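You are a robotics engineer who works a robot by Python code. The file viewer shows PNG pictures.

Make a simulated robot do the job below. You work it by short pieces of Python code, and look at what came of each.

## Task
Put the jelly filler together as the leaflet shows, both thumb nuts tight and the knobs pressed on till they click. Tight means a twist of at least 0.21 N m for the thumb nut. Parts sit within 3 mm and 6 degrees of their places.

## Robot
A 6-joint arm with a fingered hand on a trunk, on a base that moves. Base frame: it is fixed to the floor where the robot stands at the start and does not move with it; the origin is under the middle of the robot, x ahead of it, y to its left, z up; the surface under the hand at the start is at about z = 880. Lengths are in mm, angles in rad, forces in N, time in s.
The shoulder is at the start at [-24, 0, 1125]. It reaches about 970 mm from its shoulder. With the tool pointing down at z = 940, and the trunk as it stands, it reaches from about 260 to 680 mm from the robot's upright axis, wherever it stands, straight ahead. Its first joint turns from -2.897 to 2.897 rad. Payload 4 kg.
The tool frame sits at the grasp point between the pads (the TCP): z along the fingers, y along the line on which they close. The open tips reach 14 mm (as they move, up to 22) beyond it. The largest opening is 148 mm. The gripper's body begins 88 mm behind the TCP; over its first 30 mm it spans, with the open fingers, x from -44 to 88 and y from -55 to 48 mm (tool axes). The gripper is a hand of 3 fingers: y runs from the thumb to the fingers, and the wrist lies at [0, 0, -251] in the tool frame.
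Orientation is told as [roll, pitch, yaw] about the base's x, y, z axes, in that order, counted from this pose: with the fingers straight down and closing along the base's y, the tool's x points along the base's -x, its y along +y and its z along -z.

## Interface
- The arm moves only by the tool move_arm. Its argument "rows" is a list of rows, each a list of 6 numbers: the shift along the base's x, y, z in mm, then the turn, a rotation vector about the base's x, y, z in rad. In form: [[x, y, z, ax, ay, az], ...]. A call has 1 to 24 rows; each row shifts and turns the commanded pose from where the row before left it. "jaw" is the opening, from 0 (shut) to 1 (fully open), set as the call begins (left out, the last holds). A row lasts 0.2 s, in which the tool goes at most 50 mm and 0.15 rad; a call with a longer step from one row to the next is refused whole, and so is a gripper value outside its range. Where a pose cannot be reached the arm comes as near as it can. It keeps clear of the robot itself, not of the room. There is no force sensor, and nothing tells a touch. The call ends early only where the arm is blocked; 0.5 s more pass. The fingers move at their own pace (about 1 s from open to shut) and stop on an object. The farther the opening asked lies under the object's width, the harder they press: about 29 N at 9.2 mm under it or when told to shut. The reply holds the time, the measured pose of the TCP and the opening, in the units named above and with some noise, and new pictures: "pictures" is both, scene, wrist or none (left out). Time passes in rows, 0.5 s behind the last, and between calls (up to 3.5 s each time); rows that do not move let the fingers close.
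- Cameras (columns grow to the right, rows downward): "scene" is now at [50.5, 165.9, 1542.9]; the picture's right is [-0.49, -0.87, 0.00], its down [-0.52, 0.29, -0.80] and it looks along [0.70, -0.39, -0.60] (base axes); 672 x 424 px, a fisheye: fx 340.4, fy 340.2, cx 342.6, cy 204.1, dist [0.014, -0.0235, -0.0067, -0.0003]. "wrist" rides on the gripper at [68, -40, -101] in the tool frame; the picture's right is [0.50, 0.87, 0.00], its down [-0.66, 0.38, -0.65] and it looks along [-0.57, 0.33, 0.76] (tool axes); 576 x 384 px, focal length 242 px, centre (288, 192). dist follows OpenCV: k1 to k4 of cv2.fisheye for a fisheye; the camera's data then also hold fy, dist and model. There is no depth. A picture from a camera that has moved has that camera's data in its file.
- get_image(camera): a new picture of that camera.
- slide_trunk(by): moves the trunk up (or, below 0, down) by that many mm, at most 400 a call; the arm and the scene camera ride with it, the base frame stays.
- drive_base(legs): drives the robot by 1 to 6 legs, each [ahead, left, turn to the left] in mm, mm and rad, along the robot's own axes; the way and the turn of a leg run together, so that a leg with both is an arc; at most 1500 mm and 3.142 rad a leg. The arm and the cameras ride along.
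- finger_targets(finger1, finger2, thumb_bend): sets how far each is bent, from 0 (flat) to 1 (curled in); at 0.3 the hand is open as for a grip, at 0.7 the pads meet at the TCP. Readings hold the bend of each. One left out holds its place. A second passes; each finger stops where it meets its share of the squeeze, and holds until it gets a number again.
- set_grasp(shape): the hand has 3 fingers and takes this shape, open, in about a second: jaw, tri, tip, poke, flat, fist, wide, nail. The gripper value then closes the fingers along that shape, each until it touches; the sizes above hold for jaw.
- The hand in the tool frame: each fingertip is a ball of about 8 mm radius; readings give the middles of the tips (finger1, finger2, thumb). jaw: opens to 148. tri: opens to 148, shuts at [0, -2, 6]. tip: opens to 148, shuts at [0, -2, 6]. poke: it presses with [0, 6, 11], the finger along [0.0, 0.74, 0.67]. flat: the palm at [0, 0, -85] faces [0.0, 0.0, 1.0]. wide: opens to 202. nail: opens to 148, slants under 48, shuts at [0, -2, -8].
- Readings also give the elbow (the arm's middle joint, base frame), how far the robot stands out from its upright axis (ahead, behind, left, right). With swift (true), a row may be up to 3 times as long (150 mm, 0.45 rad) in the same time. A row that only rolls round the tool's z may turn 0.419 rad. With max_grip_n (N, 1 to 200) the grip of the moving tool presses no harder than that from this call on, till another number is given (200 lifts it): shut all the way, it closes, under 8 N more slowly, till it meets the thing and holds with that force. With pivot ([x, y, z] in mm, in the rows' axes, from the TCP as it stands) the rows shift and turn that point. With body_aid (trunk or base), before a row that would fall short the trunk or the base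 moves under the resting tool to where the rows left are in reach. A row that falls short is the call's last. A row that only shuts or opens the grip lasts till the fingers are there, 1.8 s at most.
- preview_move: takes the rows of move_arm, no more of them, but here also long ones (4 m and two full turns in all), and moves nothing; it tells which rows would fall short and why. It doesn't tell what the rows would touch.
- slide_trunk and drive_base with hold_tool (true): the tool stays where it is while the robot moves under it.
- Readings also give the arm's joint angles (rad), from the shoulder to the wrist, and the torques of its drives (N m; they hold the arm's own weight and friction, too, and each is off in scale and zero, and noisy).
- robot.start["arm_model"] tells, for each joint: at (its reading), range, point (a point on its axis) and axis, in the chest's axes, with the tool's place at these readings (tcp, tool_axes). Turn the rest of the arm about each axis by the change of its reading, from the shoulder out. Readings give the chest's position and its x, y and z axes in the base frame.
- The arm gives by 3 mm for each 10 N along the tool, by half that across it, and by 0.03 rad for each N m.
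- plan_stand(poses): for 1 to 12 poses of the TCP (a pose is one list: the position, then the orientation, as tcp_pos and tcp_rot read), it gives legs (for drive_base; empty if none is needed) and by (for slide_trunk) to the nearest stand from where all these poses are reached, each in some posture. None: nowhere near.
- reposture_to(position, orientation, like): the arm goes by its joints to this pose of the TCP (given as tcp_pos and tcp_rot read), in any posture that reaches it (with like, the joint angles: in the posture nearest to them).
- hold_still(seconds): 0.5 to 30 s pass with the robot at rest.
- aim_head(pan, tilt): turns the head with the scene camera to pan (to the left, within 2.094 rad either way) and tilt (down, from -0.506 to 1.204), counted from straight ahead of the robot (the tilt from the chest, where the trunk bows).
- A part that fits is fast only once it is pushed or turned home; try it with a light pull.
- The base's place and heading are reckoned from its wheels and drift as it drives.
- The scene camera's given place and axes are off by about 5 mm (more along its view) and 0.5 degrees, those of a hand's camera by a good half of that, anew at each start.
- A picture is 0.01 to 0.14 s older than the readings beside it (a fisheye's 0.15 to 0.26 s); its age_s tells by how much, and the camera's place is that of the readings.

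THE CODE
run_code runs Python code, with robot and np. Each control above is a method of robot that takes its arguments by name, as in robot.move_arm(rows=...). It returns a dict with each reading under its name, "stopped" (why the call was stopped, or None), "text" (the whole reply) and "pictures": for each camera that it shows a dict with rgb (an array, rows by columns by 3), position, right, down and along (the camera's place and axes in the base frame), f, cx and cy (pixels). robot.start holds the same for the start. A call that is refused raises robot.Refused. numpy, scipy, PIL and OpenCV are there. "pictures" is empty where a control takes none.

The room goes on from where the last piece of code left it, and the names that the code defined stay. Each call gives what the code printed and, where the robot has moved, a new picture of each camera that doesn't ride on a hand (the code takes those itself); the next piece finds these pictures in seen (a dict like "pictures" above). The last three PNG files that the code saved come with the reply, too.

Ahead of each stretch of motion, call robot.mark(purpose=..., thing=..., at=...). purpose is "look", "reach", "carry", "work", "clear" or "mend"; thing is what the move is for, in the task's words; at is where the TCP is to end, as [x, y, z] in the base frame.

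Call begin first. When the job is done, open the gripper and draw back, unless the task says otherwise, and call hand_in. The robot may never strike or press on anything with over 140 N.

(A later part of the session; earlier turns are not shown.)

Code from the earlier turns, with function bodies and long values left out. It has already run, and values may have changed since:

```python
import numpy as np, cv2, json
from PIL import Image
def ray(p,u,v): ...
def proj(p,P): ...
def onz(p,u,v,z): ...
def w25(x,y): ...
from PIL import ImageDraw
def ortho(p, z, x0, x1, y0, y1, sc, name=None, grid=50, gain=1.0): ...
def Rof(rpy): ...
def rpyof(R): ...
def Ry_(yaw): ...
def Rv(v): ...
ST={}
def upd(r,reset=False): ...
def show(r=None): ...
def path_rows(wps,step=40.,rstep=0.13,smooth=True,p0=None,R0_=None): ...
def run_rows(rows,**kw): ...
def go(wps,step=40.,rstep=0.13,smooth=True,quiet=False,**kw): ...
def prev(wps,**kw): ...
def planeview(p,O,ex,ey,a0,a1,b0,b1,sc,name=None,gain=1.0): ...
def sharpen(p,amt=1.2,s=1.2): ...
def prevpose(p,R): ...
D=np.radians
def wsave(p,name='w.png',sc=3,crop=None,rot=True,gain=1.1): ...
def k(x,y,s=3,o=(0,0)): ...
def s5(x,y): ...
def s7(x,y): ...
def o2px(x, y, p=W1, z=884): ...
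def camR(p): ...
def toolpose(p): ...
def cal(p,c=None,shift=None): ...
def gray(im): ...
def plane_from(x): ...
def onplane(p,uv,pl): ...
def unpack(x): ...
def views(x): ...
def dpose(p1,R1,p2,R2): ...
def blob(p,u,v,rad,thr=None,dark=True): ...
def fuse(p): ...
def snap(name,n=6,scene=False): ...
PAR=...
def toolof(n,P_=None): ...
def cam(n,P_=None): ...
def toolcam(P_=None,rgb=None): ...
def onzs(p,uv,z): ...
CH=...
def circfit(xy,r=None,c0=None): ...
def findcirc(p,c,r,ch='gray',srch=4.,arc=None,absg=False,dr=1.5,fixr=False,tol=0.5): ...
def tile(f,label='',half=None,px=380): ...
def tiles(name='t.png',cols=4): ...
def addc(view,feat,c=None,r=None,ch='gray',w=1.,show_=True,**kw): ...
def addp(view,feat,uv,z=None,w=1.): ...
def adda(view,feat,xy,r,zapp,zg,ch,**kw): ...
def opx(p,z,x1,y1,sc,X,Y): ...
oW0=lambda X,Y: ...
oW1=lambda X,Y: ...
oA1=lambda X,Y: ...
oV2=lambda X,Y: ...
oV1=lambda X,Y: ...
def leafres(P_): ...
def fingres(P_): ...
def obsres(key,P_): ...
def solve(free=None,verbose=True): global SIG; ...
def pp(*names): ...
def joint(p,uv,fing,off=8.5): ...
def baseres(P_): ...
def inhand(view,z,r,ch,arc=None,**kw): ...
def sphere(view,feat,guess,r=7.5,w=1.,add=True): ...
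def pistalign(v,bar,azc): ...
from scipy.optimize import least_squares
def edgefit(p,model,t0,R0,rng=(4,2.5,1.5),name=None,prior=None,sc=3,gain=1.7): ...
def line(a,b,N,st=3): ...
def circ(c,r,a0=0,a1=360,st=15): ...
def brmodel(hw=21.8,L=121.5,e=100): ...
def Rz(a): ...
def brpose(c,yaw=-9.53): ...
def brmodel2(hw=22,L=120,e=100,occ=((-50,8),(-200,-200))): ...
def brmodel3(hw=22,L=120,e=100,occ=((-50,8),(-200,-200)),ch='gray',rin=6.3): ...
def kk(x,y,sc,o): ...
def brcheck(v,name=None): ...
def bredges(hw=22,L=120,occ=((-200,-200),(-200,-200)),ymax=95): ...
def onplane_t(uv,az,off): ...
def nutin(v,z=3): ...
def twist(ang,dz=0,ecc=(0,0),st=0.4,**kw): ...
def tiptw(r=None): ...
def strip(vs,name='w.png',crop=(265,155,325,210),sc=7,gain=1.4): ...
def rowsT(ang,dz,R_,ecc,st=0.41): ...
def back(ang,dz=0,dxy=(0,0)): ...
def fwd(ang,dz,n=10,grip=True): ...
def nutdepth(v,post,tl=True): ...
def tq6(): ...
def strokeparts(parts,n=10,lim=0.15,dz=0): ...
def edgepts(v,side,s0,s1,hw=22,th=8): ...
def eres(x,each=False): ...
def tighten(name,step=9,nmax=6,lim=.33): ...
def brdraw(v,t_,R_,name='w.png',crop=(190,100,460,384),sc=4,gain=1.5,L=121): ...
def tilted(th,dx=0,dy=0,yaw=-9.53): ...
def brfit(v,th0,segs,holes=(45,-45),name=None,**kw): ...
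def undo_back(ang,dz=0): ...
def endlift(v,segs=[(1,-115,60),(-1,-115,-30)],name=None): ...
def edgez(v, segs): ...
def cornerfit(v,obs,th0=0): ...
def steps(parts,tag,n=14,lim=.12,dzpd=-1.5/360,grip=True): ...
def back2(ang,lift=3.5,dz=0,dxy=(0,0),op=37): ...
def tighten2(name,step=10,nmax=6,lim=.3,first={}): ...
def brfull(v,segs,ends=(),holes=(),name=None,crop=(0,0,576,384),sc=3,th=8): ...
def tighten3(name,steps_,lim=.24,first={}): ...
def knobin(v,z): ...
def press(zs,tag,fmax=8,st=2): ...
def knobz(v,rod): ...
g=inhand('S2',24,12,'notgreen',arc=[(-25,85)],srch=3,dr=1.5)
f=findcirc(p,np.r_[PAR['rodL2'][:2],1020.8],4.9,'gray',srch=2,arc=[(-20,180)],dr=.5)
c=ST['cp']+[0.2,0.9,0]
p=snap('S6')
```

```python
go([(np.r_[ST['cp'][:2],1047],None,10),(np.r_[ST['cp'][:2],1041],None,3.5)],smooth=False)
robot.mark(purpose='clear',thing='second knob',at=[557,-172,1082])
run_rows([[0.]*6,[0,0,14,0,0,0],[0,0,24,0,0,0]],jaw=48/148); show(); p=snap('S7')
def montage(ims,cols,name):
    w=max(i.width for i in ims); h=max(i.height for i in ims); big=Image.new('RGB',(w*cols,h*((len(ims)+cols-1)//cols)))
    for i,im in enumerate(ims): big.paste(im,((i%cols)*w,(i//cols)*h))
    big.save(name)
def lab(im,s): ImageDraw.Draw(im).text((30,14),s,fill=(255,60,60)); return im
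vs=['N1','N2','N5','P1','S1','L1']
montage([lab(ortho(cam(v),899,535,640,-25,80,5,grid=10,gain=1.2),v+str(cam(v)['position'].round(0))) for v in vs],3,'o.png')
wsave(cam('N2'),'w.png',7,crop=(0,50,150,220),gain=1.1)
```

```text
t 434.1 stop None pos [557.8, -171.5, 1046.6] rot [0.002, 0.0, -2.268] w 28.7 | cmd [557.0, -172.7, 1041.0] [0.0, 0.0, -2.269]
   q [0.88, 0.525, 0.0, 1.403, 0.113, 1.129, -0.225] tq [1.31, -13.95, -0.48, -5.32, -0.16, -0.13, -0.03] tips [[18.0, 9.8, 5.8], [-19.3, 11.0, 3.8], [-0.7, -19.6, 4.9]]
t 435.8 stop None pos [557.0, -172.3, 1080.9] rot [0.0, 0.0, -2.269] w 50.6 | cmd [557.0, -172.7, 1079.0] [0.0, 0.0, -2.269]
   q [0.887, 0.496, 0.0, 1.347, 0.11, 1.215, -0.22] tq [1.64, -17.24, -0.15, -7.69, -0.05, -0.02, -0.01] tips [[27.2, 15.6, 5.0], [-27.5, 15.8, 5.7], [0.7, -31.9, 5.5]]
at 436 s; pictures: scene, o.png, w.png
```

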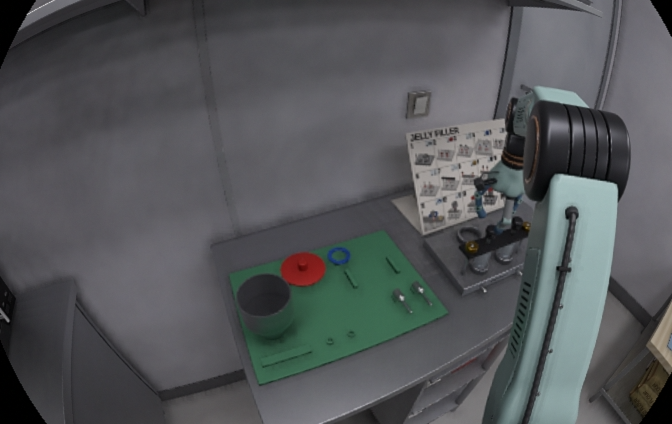

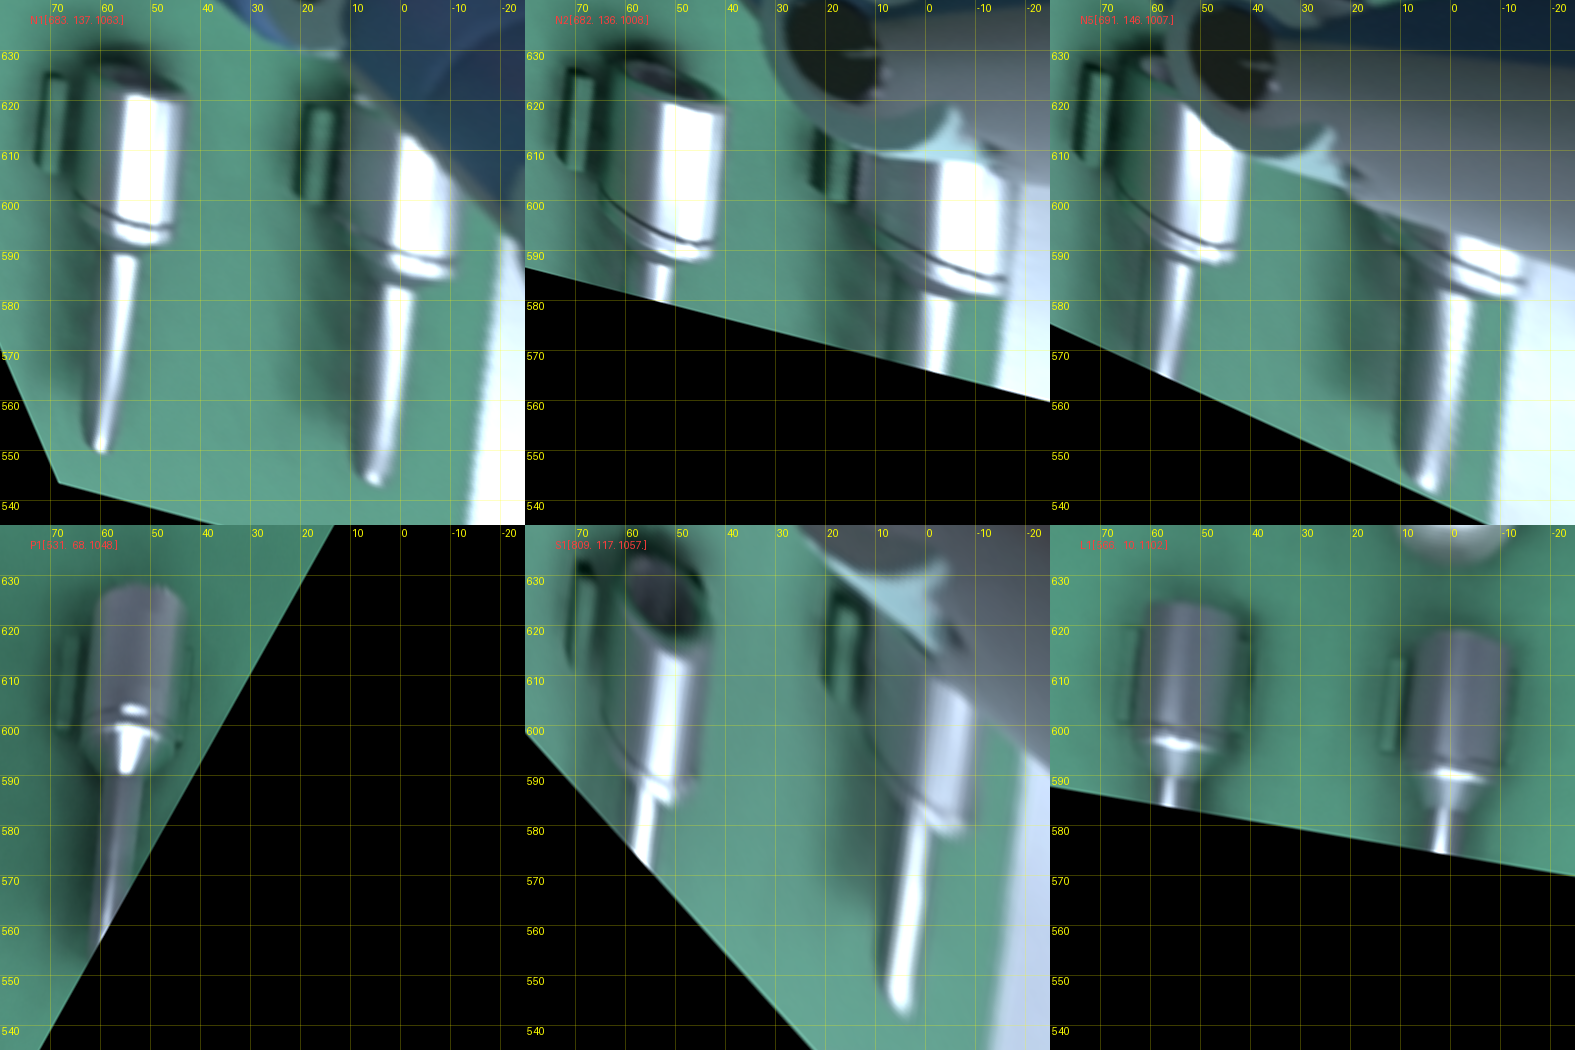

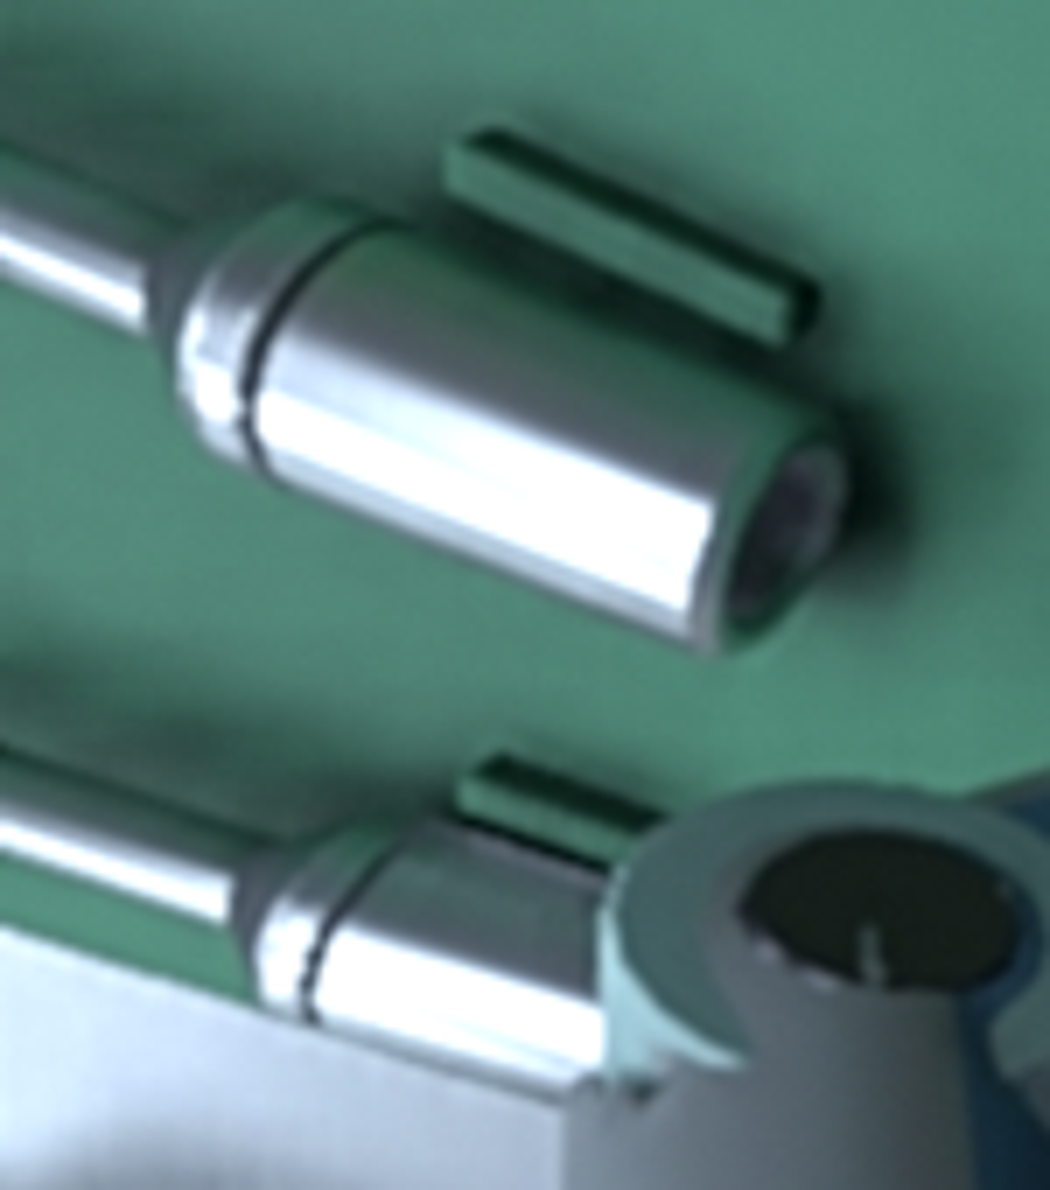

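```python
def visible(v,P_,m=15):
    p=cam(v); u=proj(p,np.array(P_,float)); return m<u[0]<576-m and m<u[1]<384-m and (np.array(P_)-p['position'])@p['along']>0
vsL=['M8','M9','E4','E5','Q11','S3','P7','S7']; vsR=['N3','N7','N10','Q4','Q11','Q10','E1','E2']
montage([lab(ortho(cam(v),900,485,535,-168,-118,7.6,grid=10,gain=.9),v+str(cam(v)['position'].round(0))) for v in vsL],4,'o.png')
montage([lab(ortho(cam(v),900,462,512,-298,-248,7.6,grid=10,gain=.9),v+str(cam(v)['position'].round(0))) for v in vsR],4,'w.png')
```

```text
at 436 s; pictures: o.png, w.png
```

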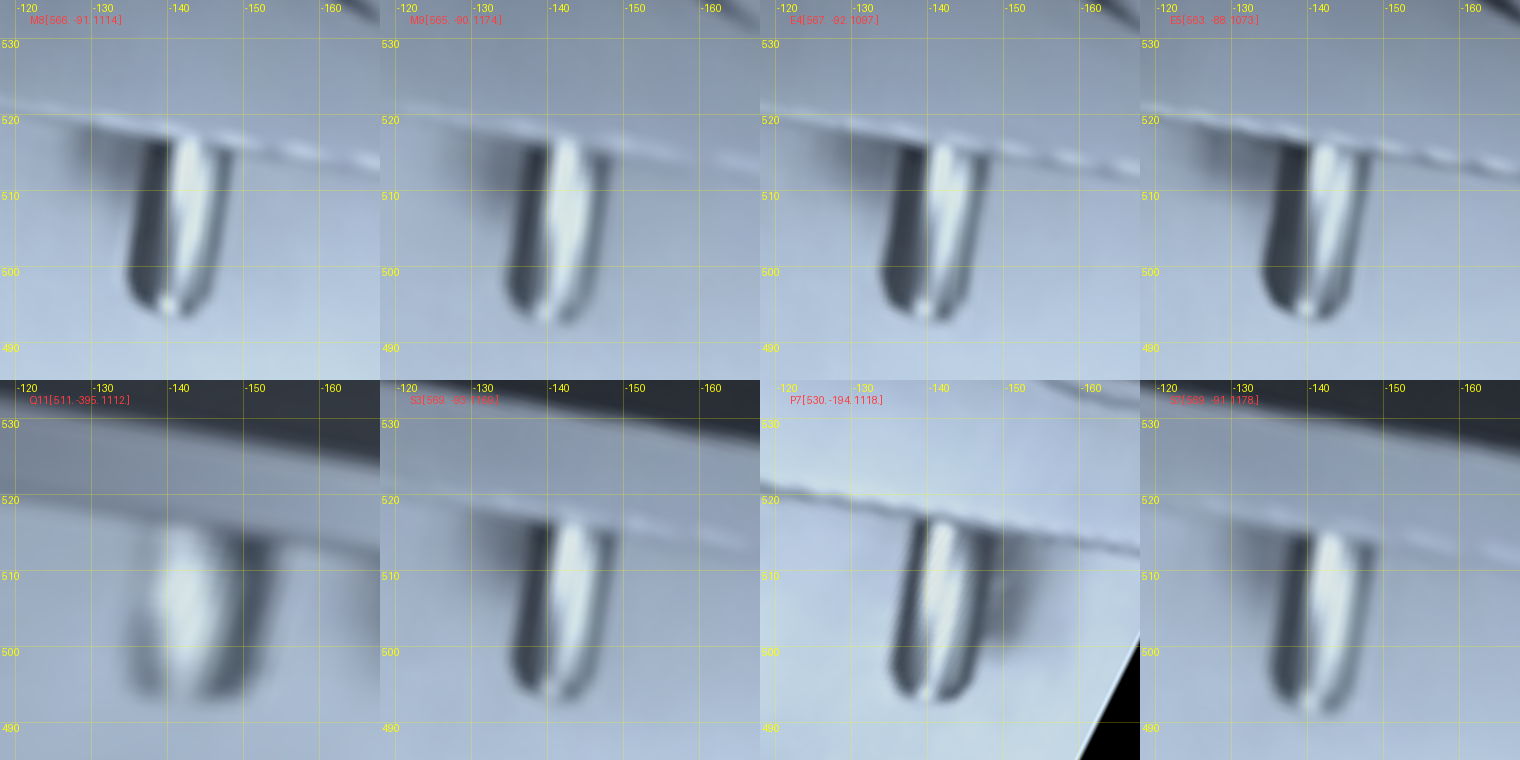

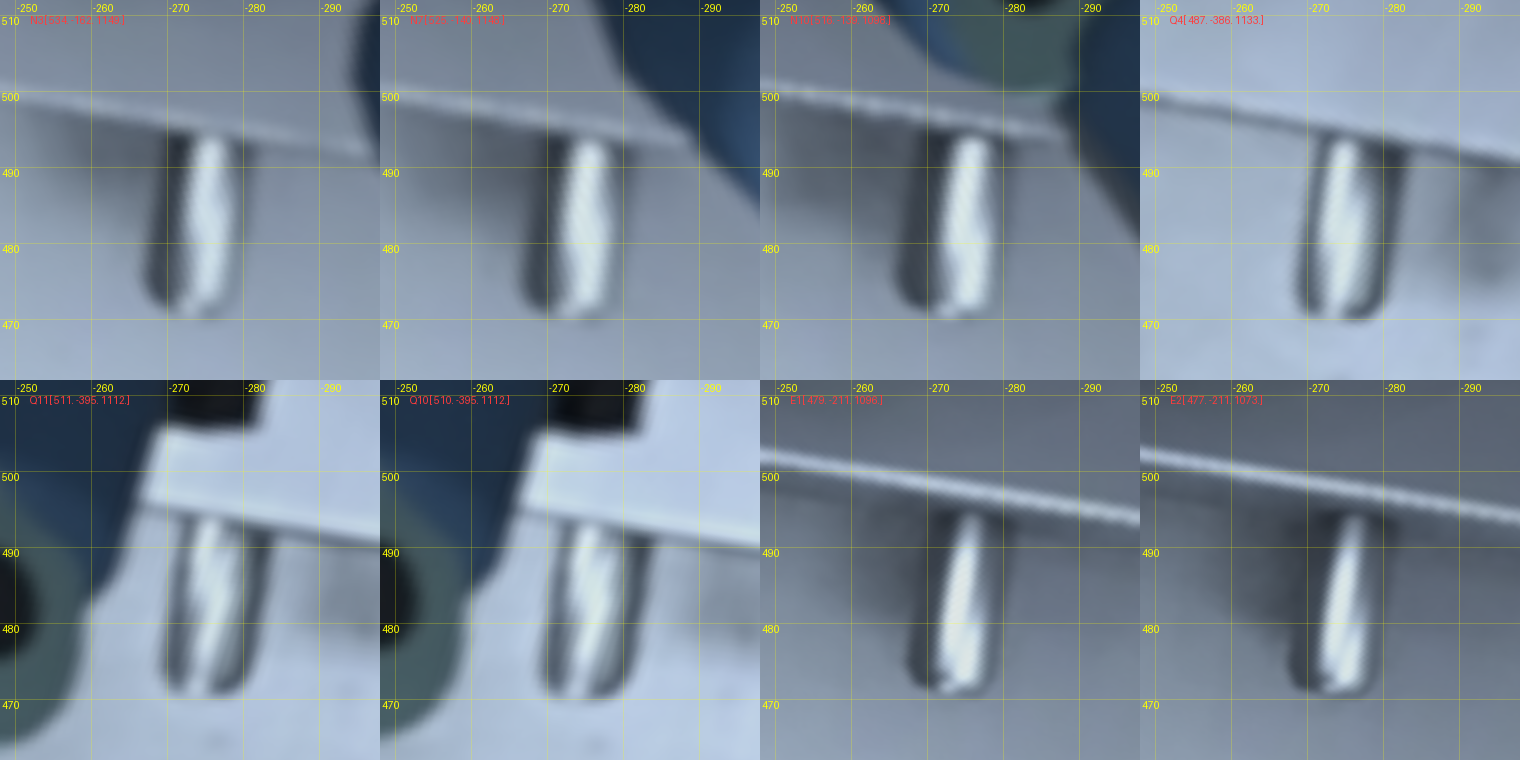

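```python
def sil(p,P0,d,ss,rs):
    X=P0+np.outer(ss,d); v=X-p['position']; v=v-np.outer(v@d,d); dist=np.linalg.norm(v,axis=1); v/=dist[:,None]; n=np.cross(d,v)
    q=(np.asarray(rs)/dist)[:,None]; out=[]
    for sg in(-1,1): out.append(X+np.asarray(rs)[:,None]*(sg*n*np.sqrt(1-q*q)-v*q))
    return out
def cylfit(views,P0,az,ss,rs,ch='gray',sign=0,free=(1,1,0,0,1),rng=(2.5,1.5),pitch=0,verbose=True,camf=None):
    camf=camf or cam; x=np.zeros(5); P0=np.array(P0,float); ss=np.array(ss,float); rs=np.array(rs,float)*np.ones(len(ss)); fr=np.array(free,bool)
    def geo(x):
        a=D(az+x[2]); b=D(pitch+x[3]); d=np.array([np.cos(a)*np.cos(b),np.sin(a)*np.cos(b),np.sin(b)]); return P0+x[0]*np.array([-np.sin(a),np.cos(a),0])+[0,0,x[1]],d,rs+x[4]
    cams={v:camf(v) for v in views}
    for w in rng:
        data=[]
        for v in views:
            p=cams[v]; Pq,d,r_=geo(x); S=sil(p,Pq,d,ss,r_); img=CH[ch](np.asarray(p['rgb'],np.float32)).astype(np.float32); mid=proj(p,Pq+np.outer(ss,d))
            for j in(0,1):
                uv=proj(p,S[j]); tv=proj(p,S[j]+.1*d)-uv; n=np.stack([tv[:,1],-tv[:,0]],1); n/=np.linalg.norm(n,axis=1)[:,None]; n*=np.sign(((uv-mid)*n).sum(1))[:,None]
                s=np.arange(-w,w+.01,.1)[:,None,None]; sm=lambda q:cv2.remap(img,q[...,0].astype(np.float32),q[...,1].astype(np.float32),cv2.INTER_CUBIC,borderMode=cv2.BORDER_REPLICATE)
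                g=sm(uv+(s-.7)*n)-sm(uv+(s+.7)*n); g=abs(g) if sign==0 else g*sign; i=g.argmax(0); ok=(i>0)&(i<len(s)-1)&(g.max(0)>4)&(uv[:,1]>3)&(uv[:,1]<380)&(uv[:,0]>3)&(uv[:,0]<572)
                data.append((v,j,ok,uv+s[i,0]*n,n))
        def rs_(y,each=False):
            xx=x.copy(); xx[fr]=y; Pq,d,r_=geo(xx); o=[((proj(cams[v],sil(cams[v],Pq,d,ss,r_)[j])-uv)*n).sum(1)[ok] for v,j,ok,uv,n in data]
            return o if each else np.concatenate(o)
        s_=least_squares(rs_,x[fr],loss='soft_l1',f_scale=.4); x[fr]=s_.x
    Pq,d,r_=geo(x)
    if verbose: print('P',Pq.round(2).tolist(),'az',round(az+x[2],2),'pitch',round(pitch+x[3],2),'dr',x[4].round(2),'rms',np.std(s_.fun).round(2),len(s_.fun),[(dd[0],round(float(np.median(o)),1)) for dd,o in zip(data,rs_(s_.x,True)) if len(o)] if verbose>1 else '')
    return Pq,d,r_
SPL=cylfit(['M8','M9','E4','E5','Q11','Q10','S3','P7','P5','P18','S7'],[518.3,-143.5,898.3],170.47,np.arange(5,20,1.5),5.5,sign=-1,verbose=2)
SPR=cylfit(['N3','N7','N10','Q4','Q5','Q11','Q10','E1','E2'],[495.3,-277,898],170.47,np.arange(5,20,1.5),5.5,sign=-1,verbose=2)
CH['gr']=lambda a:(a[...,0]+a[...,2])/2/(a[...,1]+1)*200
ss=np.r_[np.arange(3,24,2.),np.arange(38,70,2.)]; rr=np.where(ss<30,9,3.6-(ss-35)*.02)
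NA=cylfit(['N1','N2','P1','S1','L1'],[624.5,52.3,898],173.7,ss,rr,ch='gr',sign=1,free=(1,1,1,0,1),verbose=2)
NB=cylfit(['N1','N5','S1','L1'],[618.3,-2.3,898],173.7,ss,rr,ch='gr',sign=1,free=(1,1,1,0,1),verbose=2)
```

```text
P [518.2, -144.08, 898.1] az 170.47 pitch 0.0 dr 0.14 rms 0.51 216 [('M8', 0.3), ('M8', -0.2), ('M9', -0.0), ('M9', -0.2), ('E4', -0.7), ('E4', 0.6), ('E5', -0.3), ('E5', 0.3), ('Q11', -0.5), ('Q11', -0.4), ('Q10', -0.3), ('Q10', -0.4), ('S3', 1.0), ('S3', -0.7), ('P7', -0.0), ('P7', 0.5), ('P5', -0.0), ('P5', 0.2), ('P18', 0.3), ('P18', 0.1), ('S7', 1.0), ('S7', -0.8)]
P [495.23, -277.4, 897.93] az 170.47 pitch 0.0 dr 0.24 rms 0.36 176 [('N3', 0.0), ('N3', -0.3), ('N7', 0.0), ('N7', -0.4), ('N10', -0.2), ('N10', -0.3), ('Q4', -0.3), ('Q4', 0.5), ('Q5', 0.3), ('Q5', -0.2), ('Q11', 0.3), ('Q11', 0.1), ('Q10', 0.3), ('Q10', 0.1), ('E1', -0.6), ('E1', 0.3), ('E2', -0.0), ('E2', -0.2)]
P [624.47, 52.0, 899.09] az 173.63 pitch 0.0 dr -0.11 rms 0.72 122 [('N1', -0.1), ('N1', -0.1), ('N2', 0.3), ('P1', -0.2), ('P1', 0.9), ('S1', 1.0), ('S1', 0.3), ('L1', 1.2), ('L1', -1.0)]
P [618.32, -1.99, 897.55] az 176.09 pitch 0.0 dr 0.37 rms 0.77 136 [('N1', -0.2), ('N1', 0.3), ('N5', 1.4), ('N5', -0.5), ('S1', -0.1), ('S1', 1.0), ('L1', 0.0), ('L1', -0.8)]
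at 436 s; pictures: none, as the robot has not moved
```

```python
robot.mark(purpose='reach',thing='nozzle',at=[594,55,907])
Rn=Ry_(D(-96.4))
go([([565,-110,1082],Ry_(D(-120))),([590,25,1000],Rn),([593.7,55.5,945],Rn,30)],rstep=.148,jaw=104/148,max_grip_n=8)
r=upd(robot.finger_targets(finger1=.595,finger2=.595)); show(); print(r['bend'])
p=snap('T1'); wsave(p,'w.png',2,gain=1.2); ortho(p,898.3,535,640,-25,80,7,'o.png',grid=10,gain=1.1)
```

```text
t 438.3 stop None pos [594.8, 56.8, 946.7] rot [-0.001, 0.0, -1.683] w 101.6 | cmd [593.7, 55.5, 945.0] [0.0, 0.0, -1.682]
   q [0.461, 0.379, 0.0, 1.941, 0.091, 0.707, -0.412] tq [0.86, -14.6, 0.34, -5.61, 0.0, -0.08, -0.11] tips [[52.4, 29.7, 5.9], [-51.7, 30.4, 6.4], [-0.5, -60.5, 6.2]]
t 439.5 stop None pos [595.0, 56.6, 946.7] rot [-0.001, 0.0, -1.684] w 75.0 | cmd [593.7, 55.5, 945.0] [0.0, 0.0, -1.682]
   q [0.463, 0.379, 0.0, 1.941, 0.091, 0.707, -0.414] tq [0.66, -14.61, -0.25, -5.73, -0.09, -0.08, -0.05] tips [[37.5, 21.8, 5.7], [-36.4, 20.2, 6.8], [-0.5, -60.5, 6.2]]
[0.51, 0.51, 0.43]
at 439 s; pictures: scene, w.png, o.png
```

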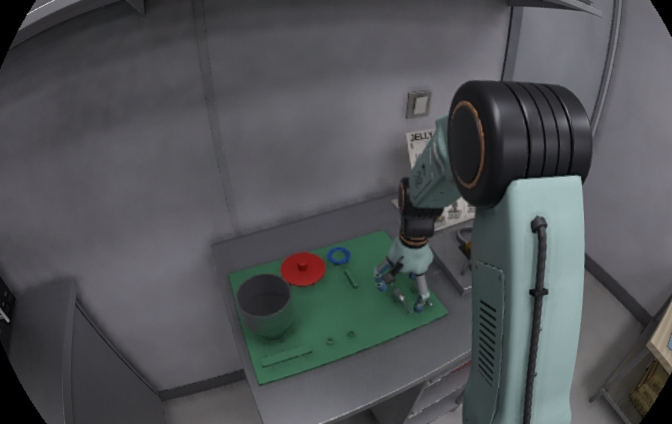

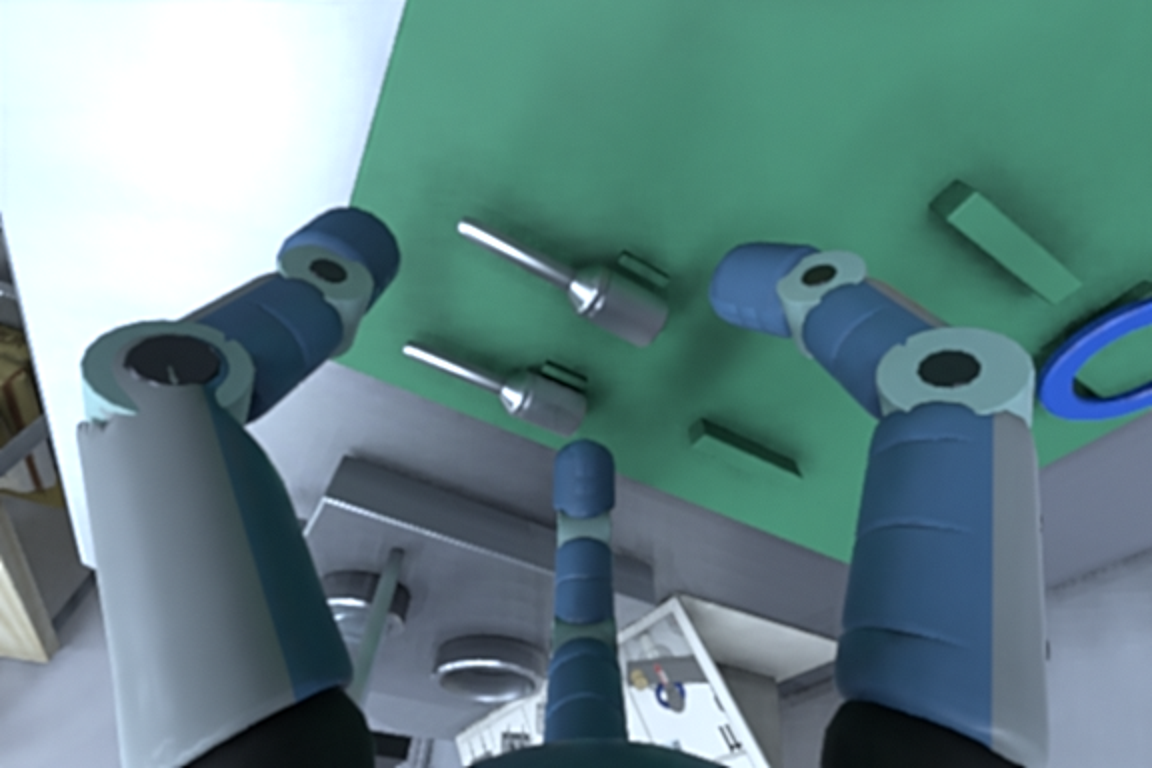

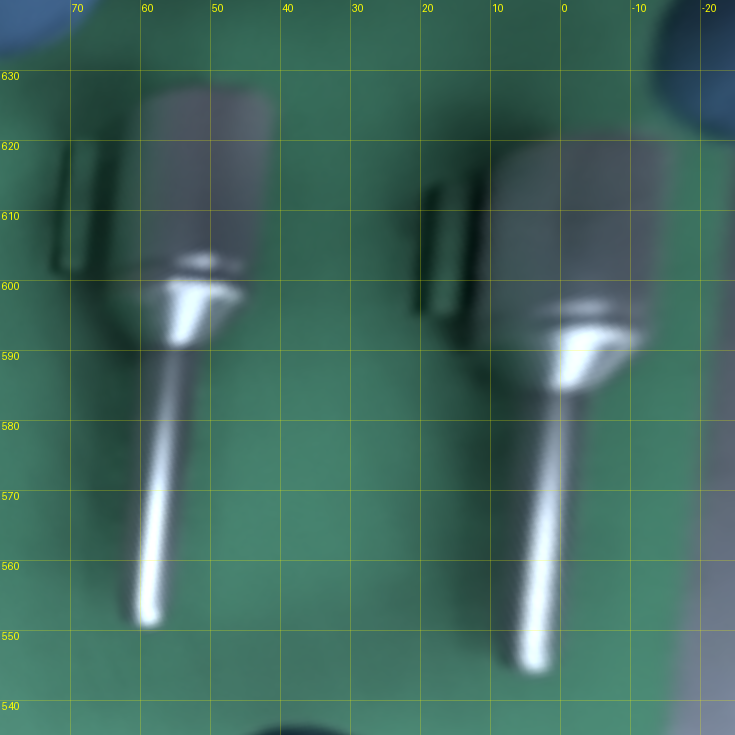

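```python
Rn=Ry_(D(-95.9))
go([([593.6,54.2,920],Rn,13)],smooth=False); print(ST['r']['bend'])
if ST['r']['bend'][0]>.56:
    go([([593.6,54.2,905.3],None,5)],smooth=False); print(ST['r']['bend'])
p=snap('T2'); wsave(p,'w.png',4,crop=(150,80,400,260),gain=1.3); print(p['T'])
```

```text
t 440.4 stop None pos [593.7, 55.8, 922.2] rot [0.001, 0.001, -1.676] w 67.7 | cmd [593.6, 54.2, 920.0] [0.0, 0.0, -1.674]
   q [0.461, 0.428, 0.0, 1.95, 0.098, 0.648, -0.428] tq [0.07, -14.92, -0.15, -5.81, -0.15, -0.09, -0.03] tips [[29.5, 17.3, 5.7], [-27.7, 17.2, 6.1], [-0.5, -60.5, 6.2]]
[0.56, 0.57, 0.43]
[594.1  55.7 921.9]
at 440 s; pictures: scene, w.png
```

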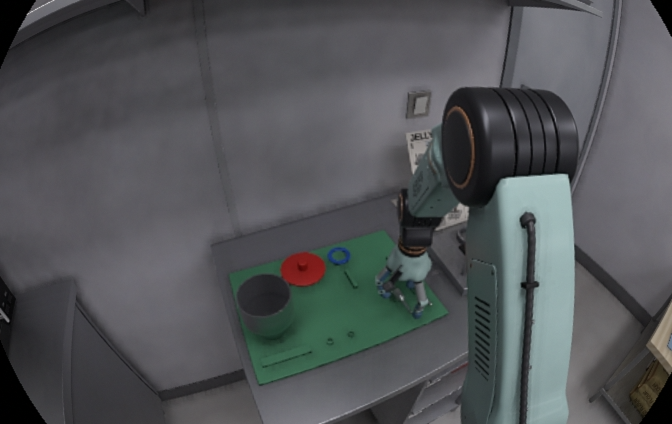

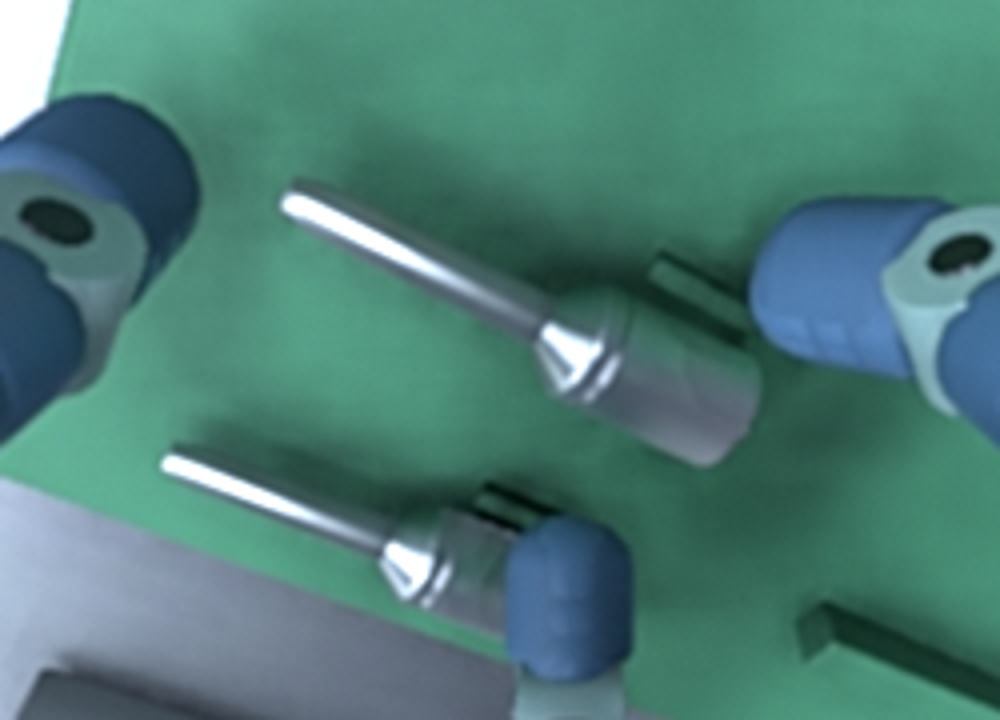

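```python
go([([593.9,53.6,905.3],None,5.6)],smooth=False); print(ST['r']['bend'])
r=upd(robot.finger_targets(finger1=.675,finger2=.675,thumb_bend=.445)); show(); print(r['bend'])
p=snap('T3'); wsave(p,'w.png',4,crop=(150,80,400,260),gain=1.3); print(p['T'])
```

```text
t 441.4 stop None pos [594.1, 53.4, 907.1] rot [0.001, 0.001, -1.676] w 63.2 | cmd [593.9, 53.6, 905.3] [0.0, 0.0, -1.674]
   q [0.461, 0.457, 0.0, 1.953, 0.103, 0.614, -0.435] tq [1.02, -15.45, 0.04, -4.93, 0.01, -0.11, -0.08] tips [[24.8, 14.3, 6.1], [-24.6, 14.8, 6.0], [-0.5, -60.5, 6.2]]
[0.59, 0.59, 0.43]
t 442.6 stop None pos [594.2, 53.6, 907.6] rot [0.001, 0.001, -1.676] w 56.2 | cmd [593.9, 53.6, 905.3] [0.0, 0.0, -1.674]
   q [0.461, 0.456, 0.0, 1.955, 0.103, 0.614, -0.435] tq [1.67, -15.1, -0.03, -5.09, -0.2, 0.03, -0.08] tips [[19.6, 12.5, 8.0], [-18.1, 9.5, 6.9], [0.0, -56.0, 5.9]]
[0.61, 0.63, 0.45]
[594.2  54.6 907.9]
at 443 s; pictures: scene, w.png
```

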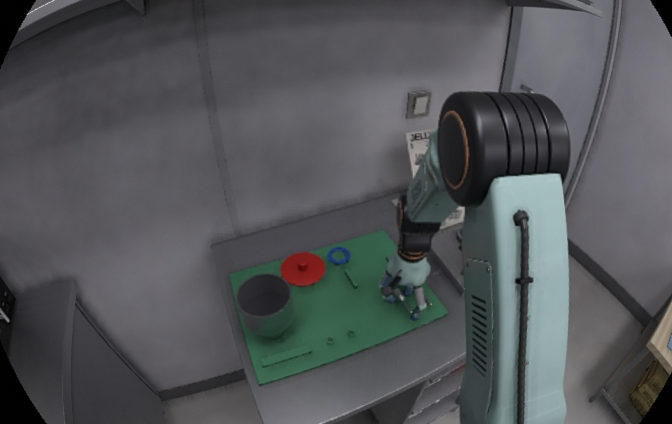

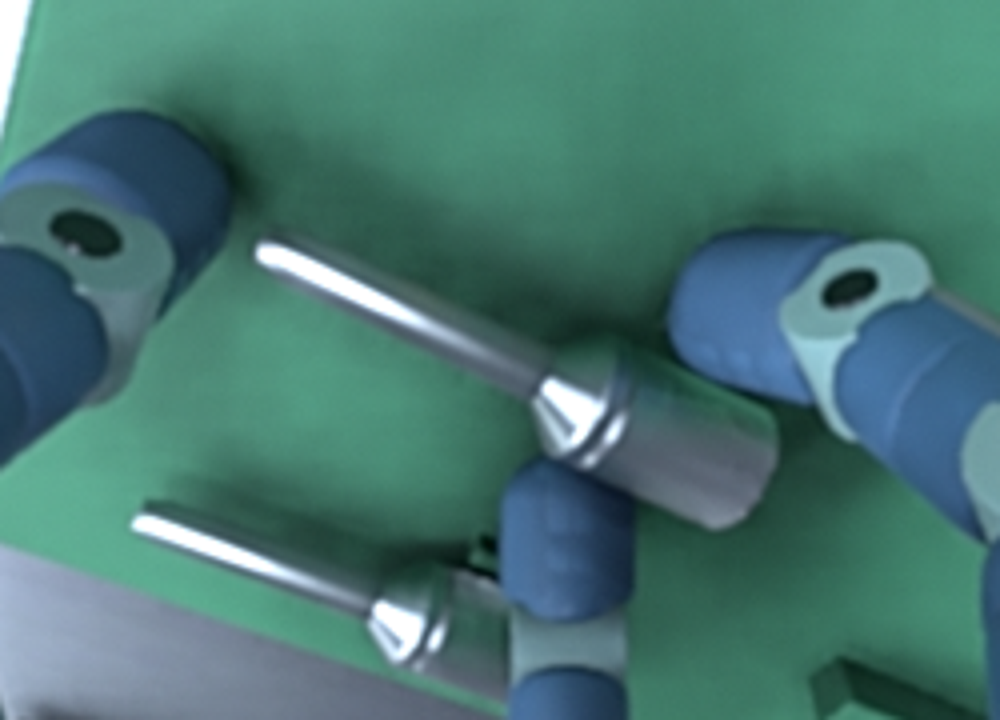

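```python
go([(ST['cp']+[0,0,2.0],None)],smooth=False); print(ST['r']['bend'])
r=upd(robot.finger_targets(finger1=.675,finger2=.675)); show(); print(r['bend'])
p=snap('T4'); wsave(p,'w.png',4,crop=(150,80,400,260),gain=1.3); print(p['T'])
```

```text
t 443.3 stop None pos [594.4, 53.5, 908.7] rot [0.001, 0.001, -1.676] w 55.7 | cmd [593.9, 53.6, 907.3] [0.0, 0.0, -1.674]
   q [0.461, 0.452, 0.0, 1.953, 0.101, 0.62, -0.433] tq [0.55, -14.42, -0.23, -4.9, -0.09, 0.09, -0.04] tips [[19.7, 11.3, 8.9], [-15.1, 7.8, 7.5], [0.0, -56.0, 5.9]]
[0.61, 0.64, 0.45]
t 444.2 stop None pos [594.6, 53.4, 908.8] rot [0.002, 0.003, -1.676] w 53.8 | cmd [593.9, 53.6, 907.3] [0.0, 0.0, -1.674]
   q [0.461, 0.452, 0.0, 1.953, 0.103, 0.62, -0.435] tq [0.79, -14.74, -0.16, -4.2, -0.07, 0.41, -0.08] tips [[18.9, 10.4, 8.1], [-15.4, 7.8, 6.6], [0.0, -56.0, 5.9]]
[0.62, 0.64, 0.45]
[594.3  54.1 909.1]
at 444 s; pictures: scene, w.png
```

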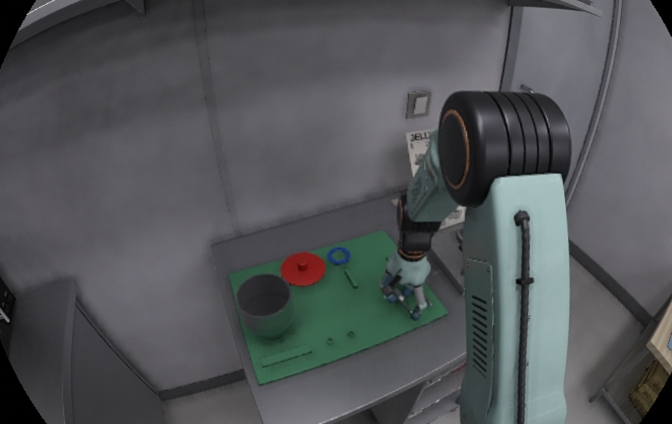

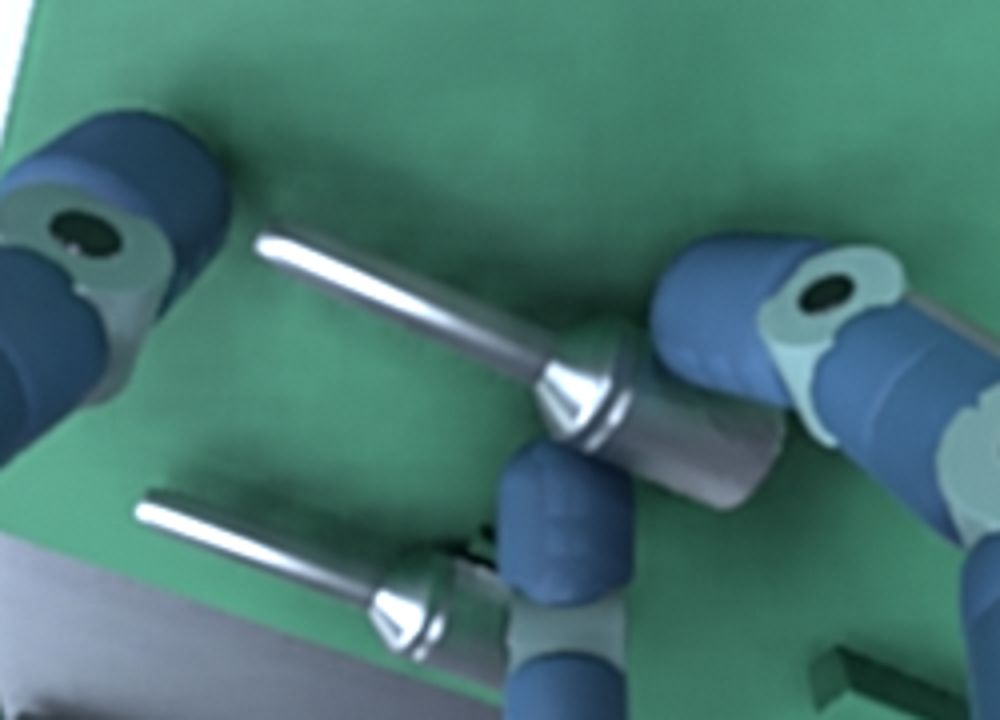

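```python
run_rows([[0,0,.8,0,0,0],[0,0,.8,0,0,0],[0.]*6,[0,0,1,0,0,0],[0,0,1.5,0,0,0],[0,0,3,0,0,0],[0,0,4,0,0,0]],max_grip_n=11); show(); print(ST['r']['bend'])
p=snap('T5'); wsave(p,'w.png',4,crop=(150,80,400,260),gain=1.3); print(p['T'])
```

```text
t 446.0 stop None pos [594.4, 54.4, 920.8] rot [0.001, 0.001, -1.676] w 53.1 | cmd [593.9, 53.6, 918.4] [0.0, 0.0, -1.674]
   q [0.461, 0.429, 0.0, 1.95, 0.098, 0.646, -0.429] tq [1.02, -15.43, -0.32, -5.46, -0.05, 0.02, -0.05] tips [[18.4, 8.3, 8.4], [-12.9, 7.4, 5.9], [0.0, -56.0, 5.9]]
[0.63, 0.67, 0.45]
[594.4  55.1 920.4]
at 446 s; pictures: scene, w.png
```

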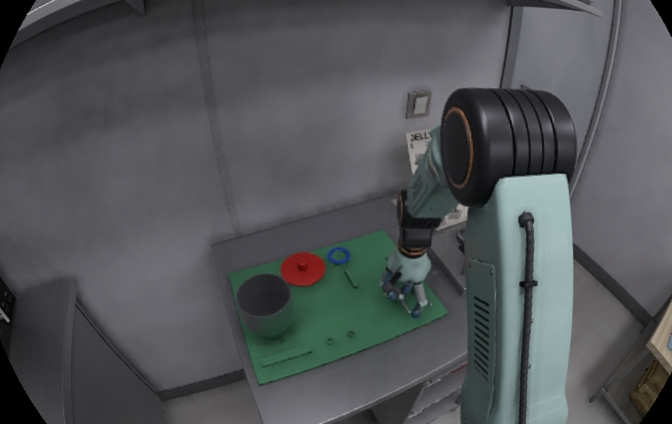

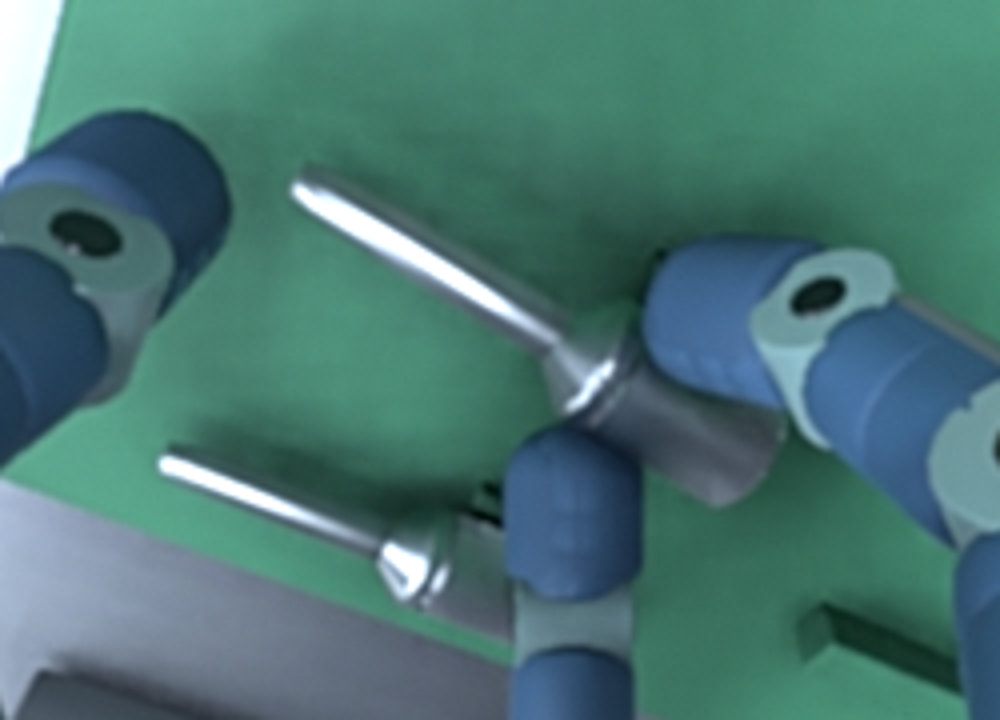

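```python
def nozpose(v,tipuv,pin=None):
    p=cam(v); tp=np.array(ST['r']['fingertips'] if pin is None else pin); m=p['T']+p['R']@((tp[0]+tp[1])/2)
    d=ray(p,*tipuv); return p,m,d
p,m,d=nozpose('T5',kk(298,185,4,(150,80))); m[2]-=2.5
ts=np.arange(90,160,.1); Q=p['position']+ts[:,None]*d; L=np.linalg.norm(Q-m,axis=1); i=np.argmin(abs(L-51.5)+(ts<ts[L.argmin()])*0); 
for j in np.where(np.diff(np.sign(L-51.5)))[0]: print('tip cand',Q[j].round(1),'pinch',m.round(1))
print('T4 tip',onz(cam('T4'),*kk(260,241,4,(150,80)),898.3), cam('T4')['R'].T@(onz(cam('T4'),*kk(260,241,4,(150,80)),898.3)-cam('T4')['T']))
robot.mark(purpose='mend',thing='nozzle',at=[594,54,908])
ax=ST['cR'][:,0]; dR=Rv(-ax*D(3.5))
if (dR@ST['cR']@[0,-1,0])[2]>0: dR=dR.T
o=ST['cR']@[0,8,7]; sh=o-dR@o; print(sh,(dR@ST['cR']@[0,-56,6]))
go([(ST['cp']+sh+[0,-.6,-8],dR@ST['cR'],4),(ST['cp']+sh+[0,-1,-11.6],None,1.5)],rstep=.035,smooth=False)
p=snap('T6'); wsave(p,'w.png',4,crop=(150,80,400,260),gain=1.3); print(p['T'])
```

```text
T4 tip [549.5  58.3 898.3] [ -0.6 -45.1  10.7]
[-0.4  0.  -0.5] [-55.2   5.7  -9.4]
t 447.7 stop None pos [595.1, 54.1, 911.4] rot [0.063, 0.001, -1.676] w 53.0 | cmd [593.5, 52.6, 906.3] [0.061, -0.0, -1.674]
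   q [0.475, 0.426, 0.0, 2.004, 0.162, 0.539, -0.499] tq [1.38, -11.74, 0.1, -3.28, -0.31, 0.05, -0.08] tips [[18.4, 8.3, 8.4], [-12.9, 7.4, 5.9], [0.0, -56.0, 5.9]]
[594.8  54.7 911.7]
at 448 s; pictures: scene, w.png
```

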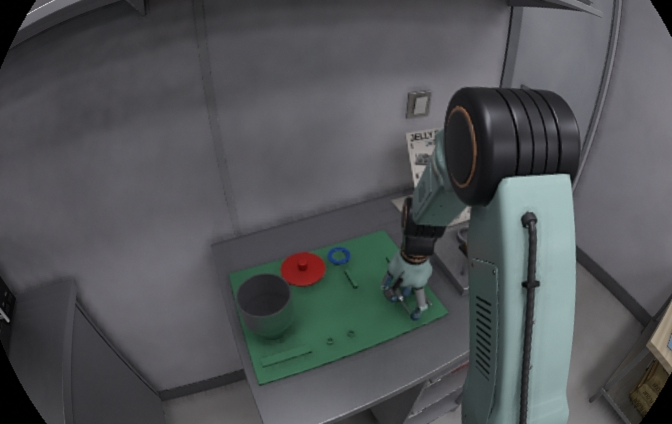

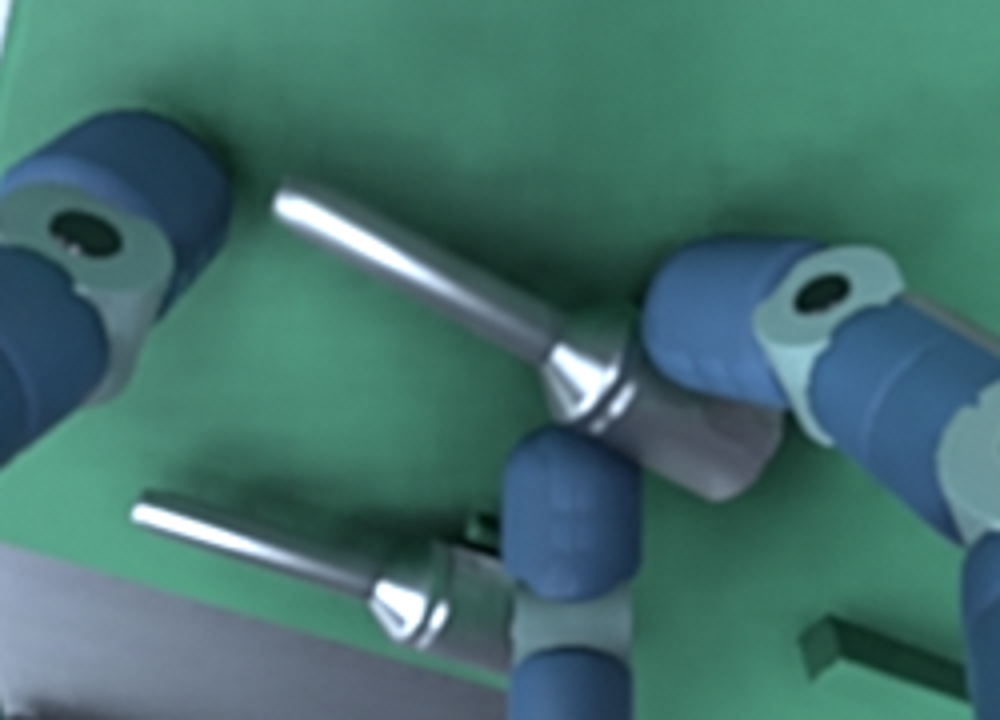

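```python
def nozmodel(p,W,d,name,crop=(150,80,400,260),sc=5,gain=1.3,extra=None):
    ss=np.r_[np.arange(0,28,2.5),np.arange(36,76,3.)]; rr=np.where(ss<30,9,3.6-(ss-35)*.022)
    a=np.clip(sharpen(p,.8)['rgb']*gain,0,255).astype(np.uint8); im=Image.fromarray(a).crop(crop); im=im.resize((im.width*sc,im.height*sc),Image.BICUBIC); dr=ImageDraw.Draw(im)
    e1=np.cross(d,[0,0,1.]); e1/=np.linalg.norm(e1); e2=np.cross(d,e1); a_=np.linspace(0,6.28,25)[:,None]
    pts=np.concatenate(sil(p,np.array(W,float),d,ss,rr)+[W+s*d+r_*(np.cos(a_)*e1+np.sin(a_)*e2) for s,r_ in[(0,9),(24.7,9),(35,3.6),(75.5,2.6)]])
    for u in (proj(p,pts)+.5-crop[:2])*sc: dr.ellipse([u[0]-1.2,u[1]-1.2,u[0]+1.2,u[1]+1.2],fill=(255,0,0))
    if extra is not None:
        for u in (proj(p,extra)+.5-crop[:2])*sc: dr.ellipse([u[0]-1.2,u[1]-1.2,u[0]+1.2,u[1]+1.2],fill=(255,255,0))
    if name: im.save(name)
    return im
def dirv(az,pt=0): return np.array([np.cos(D(az))*np.cos(D(pt)),np.sin(D(az))*np.cos(D(pt)),np.sin(D(pt))])
for v,tipuv,neck in[('T3',(260,251),(541,386)),('T4',(260,241),(545,373)),('T6',(281,201),(553,353))]:
    pv=cam(v); print(v,'tip',onz(pv,*kk(*tipuv,4,(150,80)),898).round(1),onz(pv,*kk(*tipuv,4,(150,80)),892).round(1),'neck',onz(pv,*kk(*neck,4,(150,80)),898).round(1))
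montage([nozmodel(cam('T3'),[624.8,51.9,898],dirv(174.3),None,sc=4),nozmodel(cam('T6'),[625,54,898],dirv(174.3),None,sc=4)],1,'w.png')
```

```text
T3 tip [549.7  57.9 898. ] [549.2  53.9 892. ] neck [590.   53.2 898. ]
T4 tip [549.4  58.1 898. ] [548.9  54.2 892. ] neck [590.1  54.1 898. ]
T6 tip [551.8  65.1 898. ] [551.7  61.5 892. ] neck [591.8  56.6 898. ]
at 448 s; pictures: w.png
```

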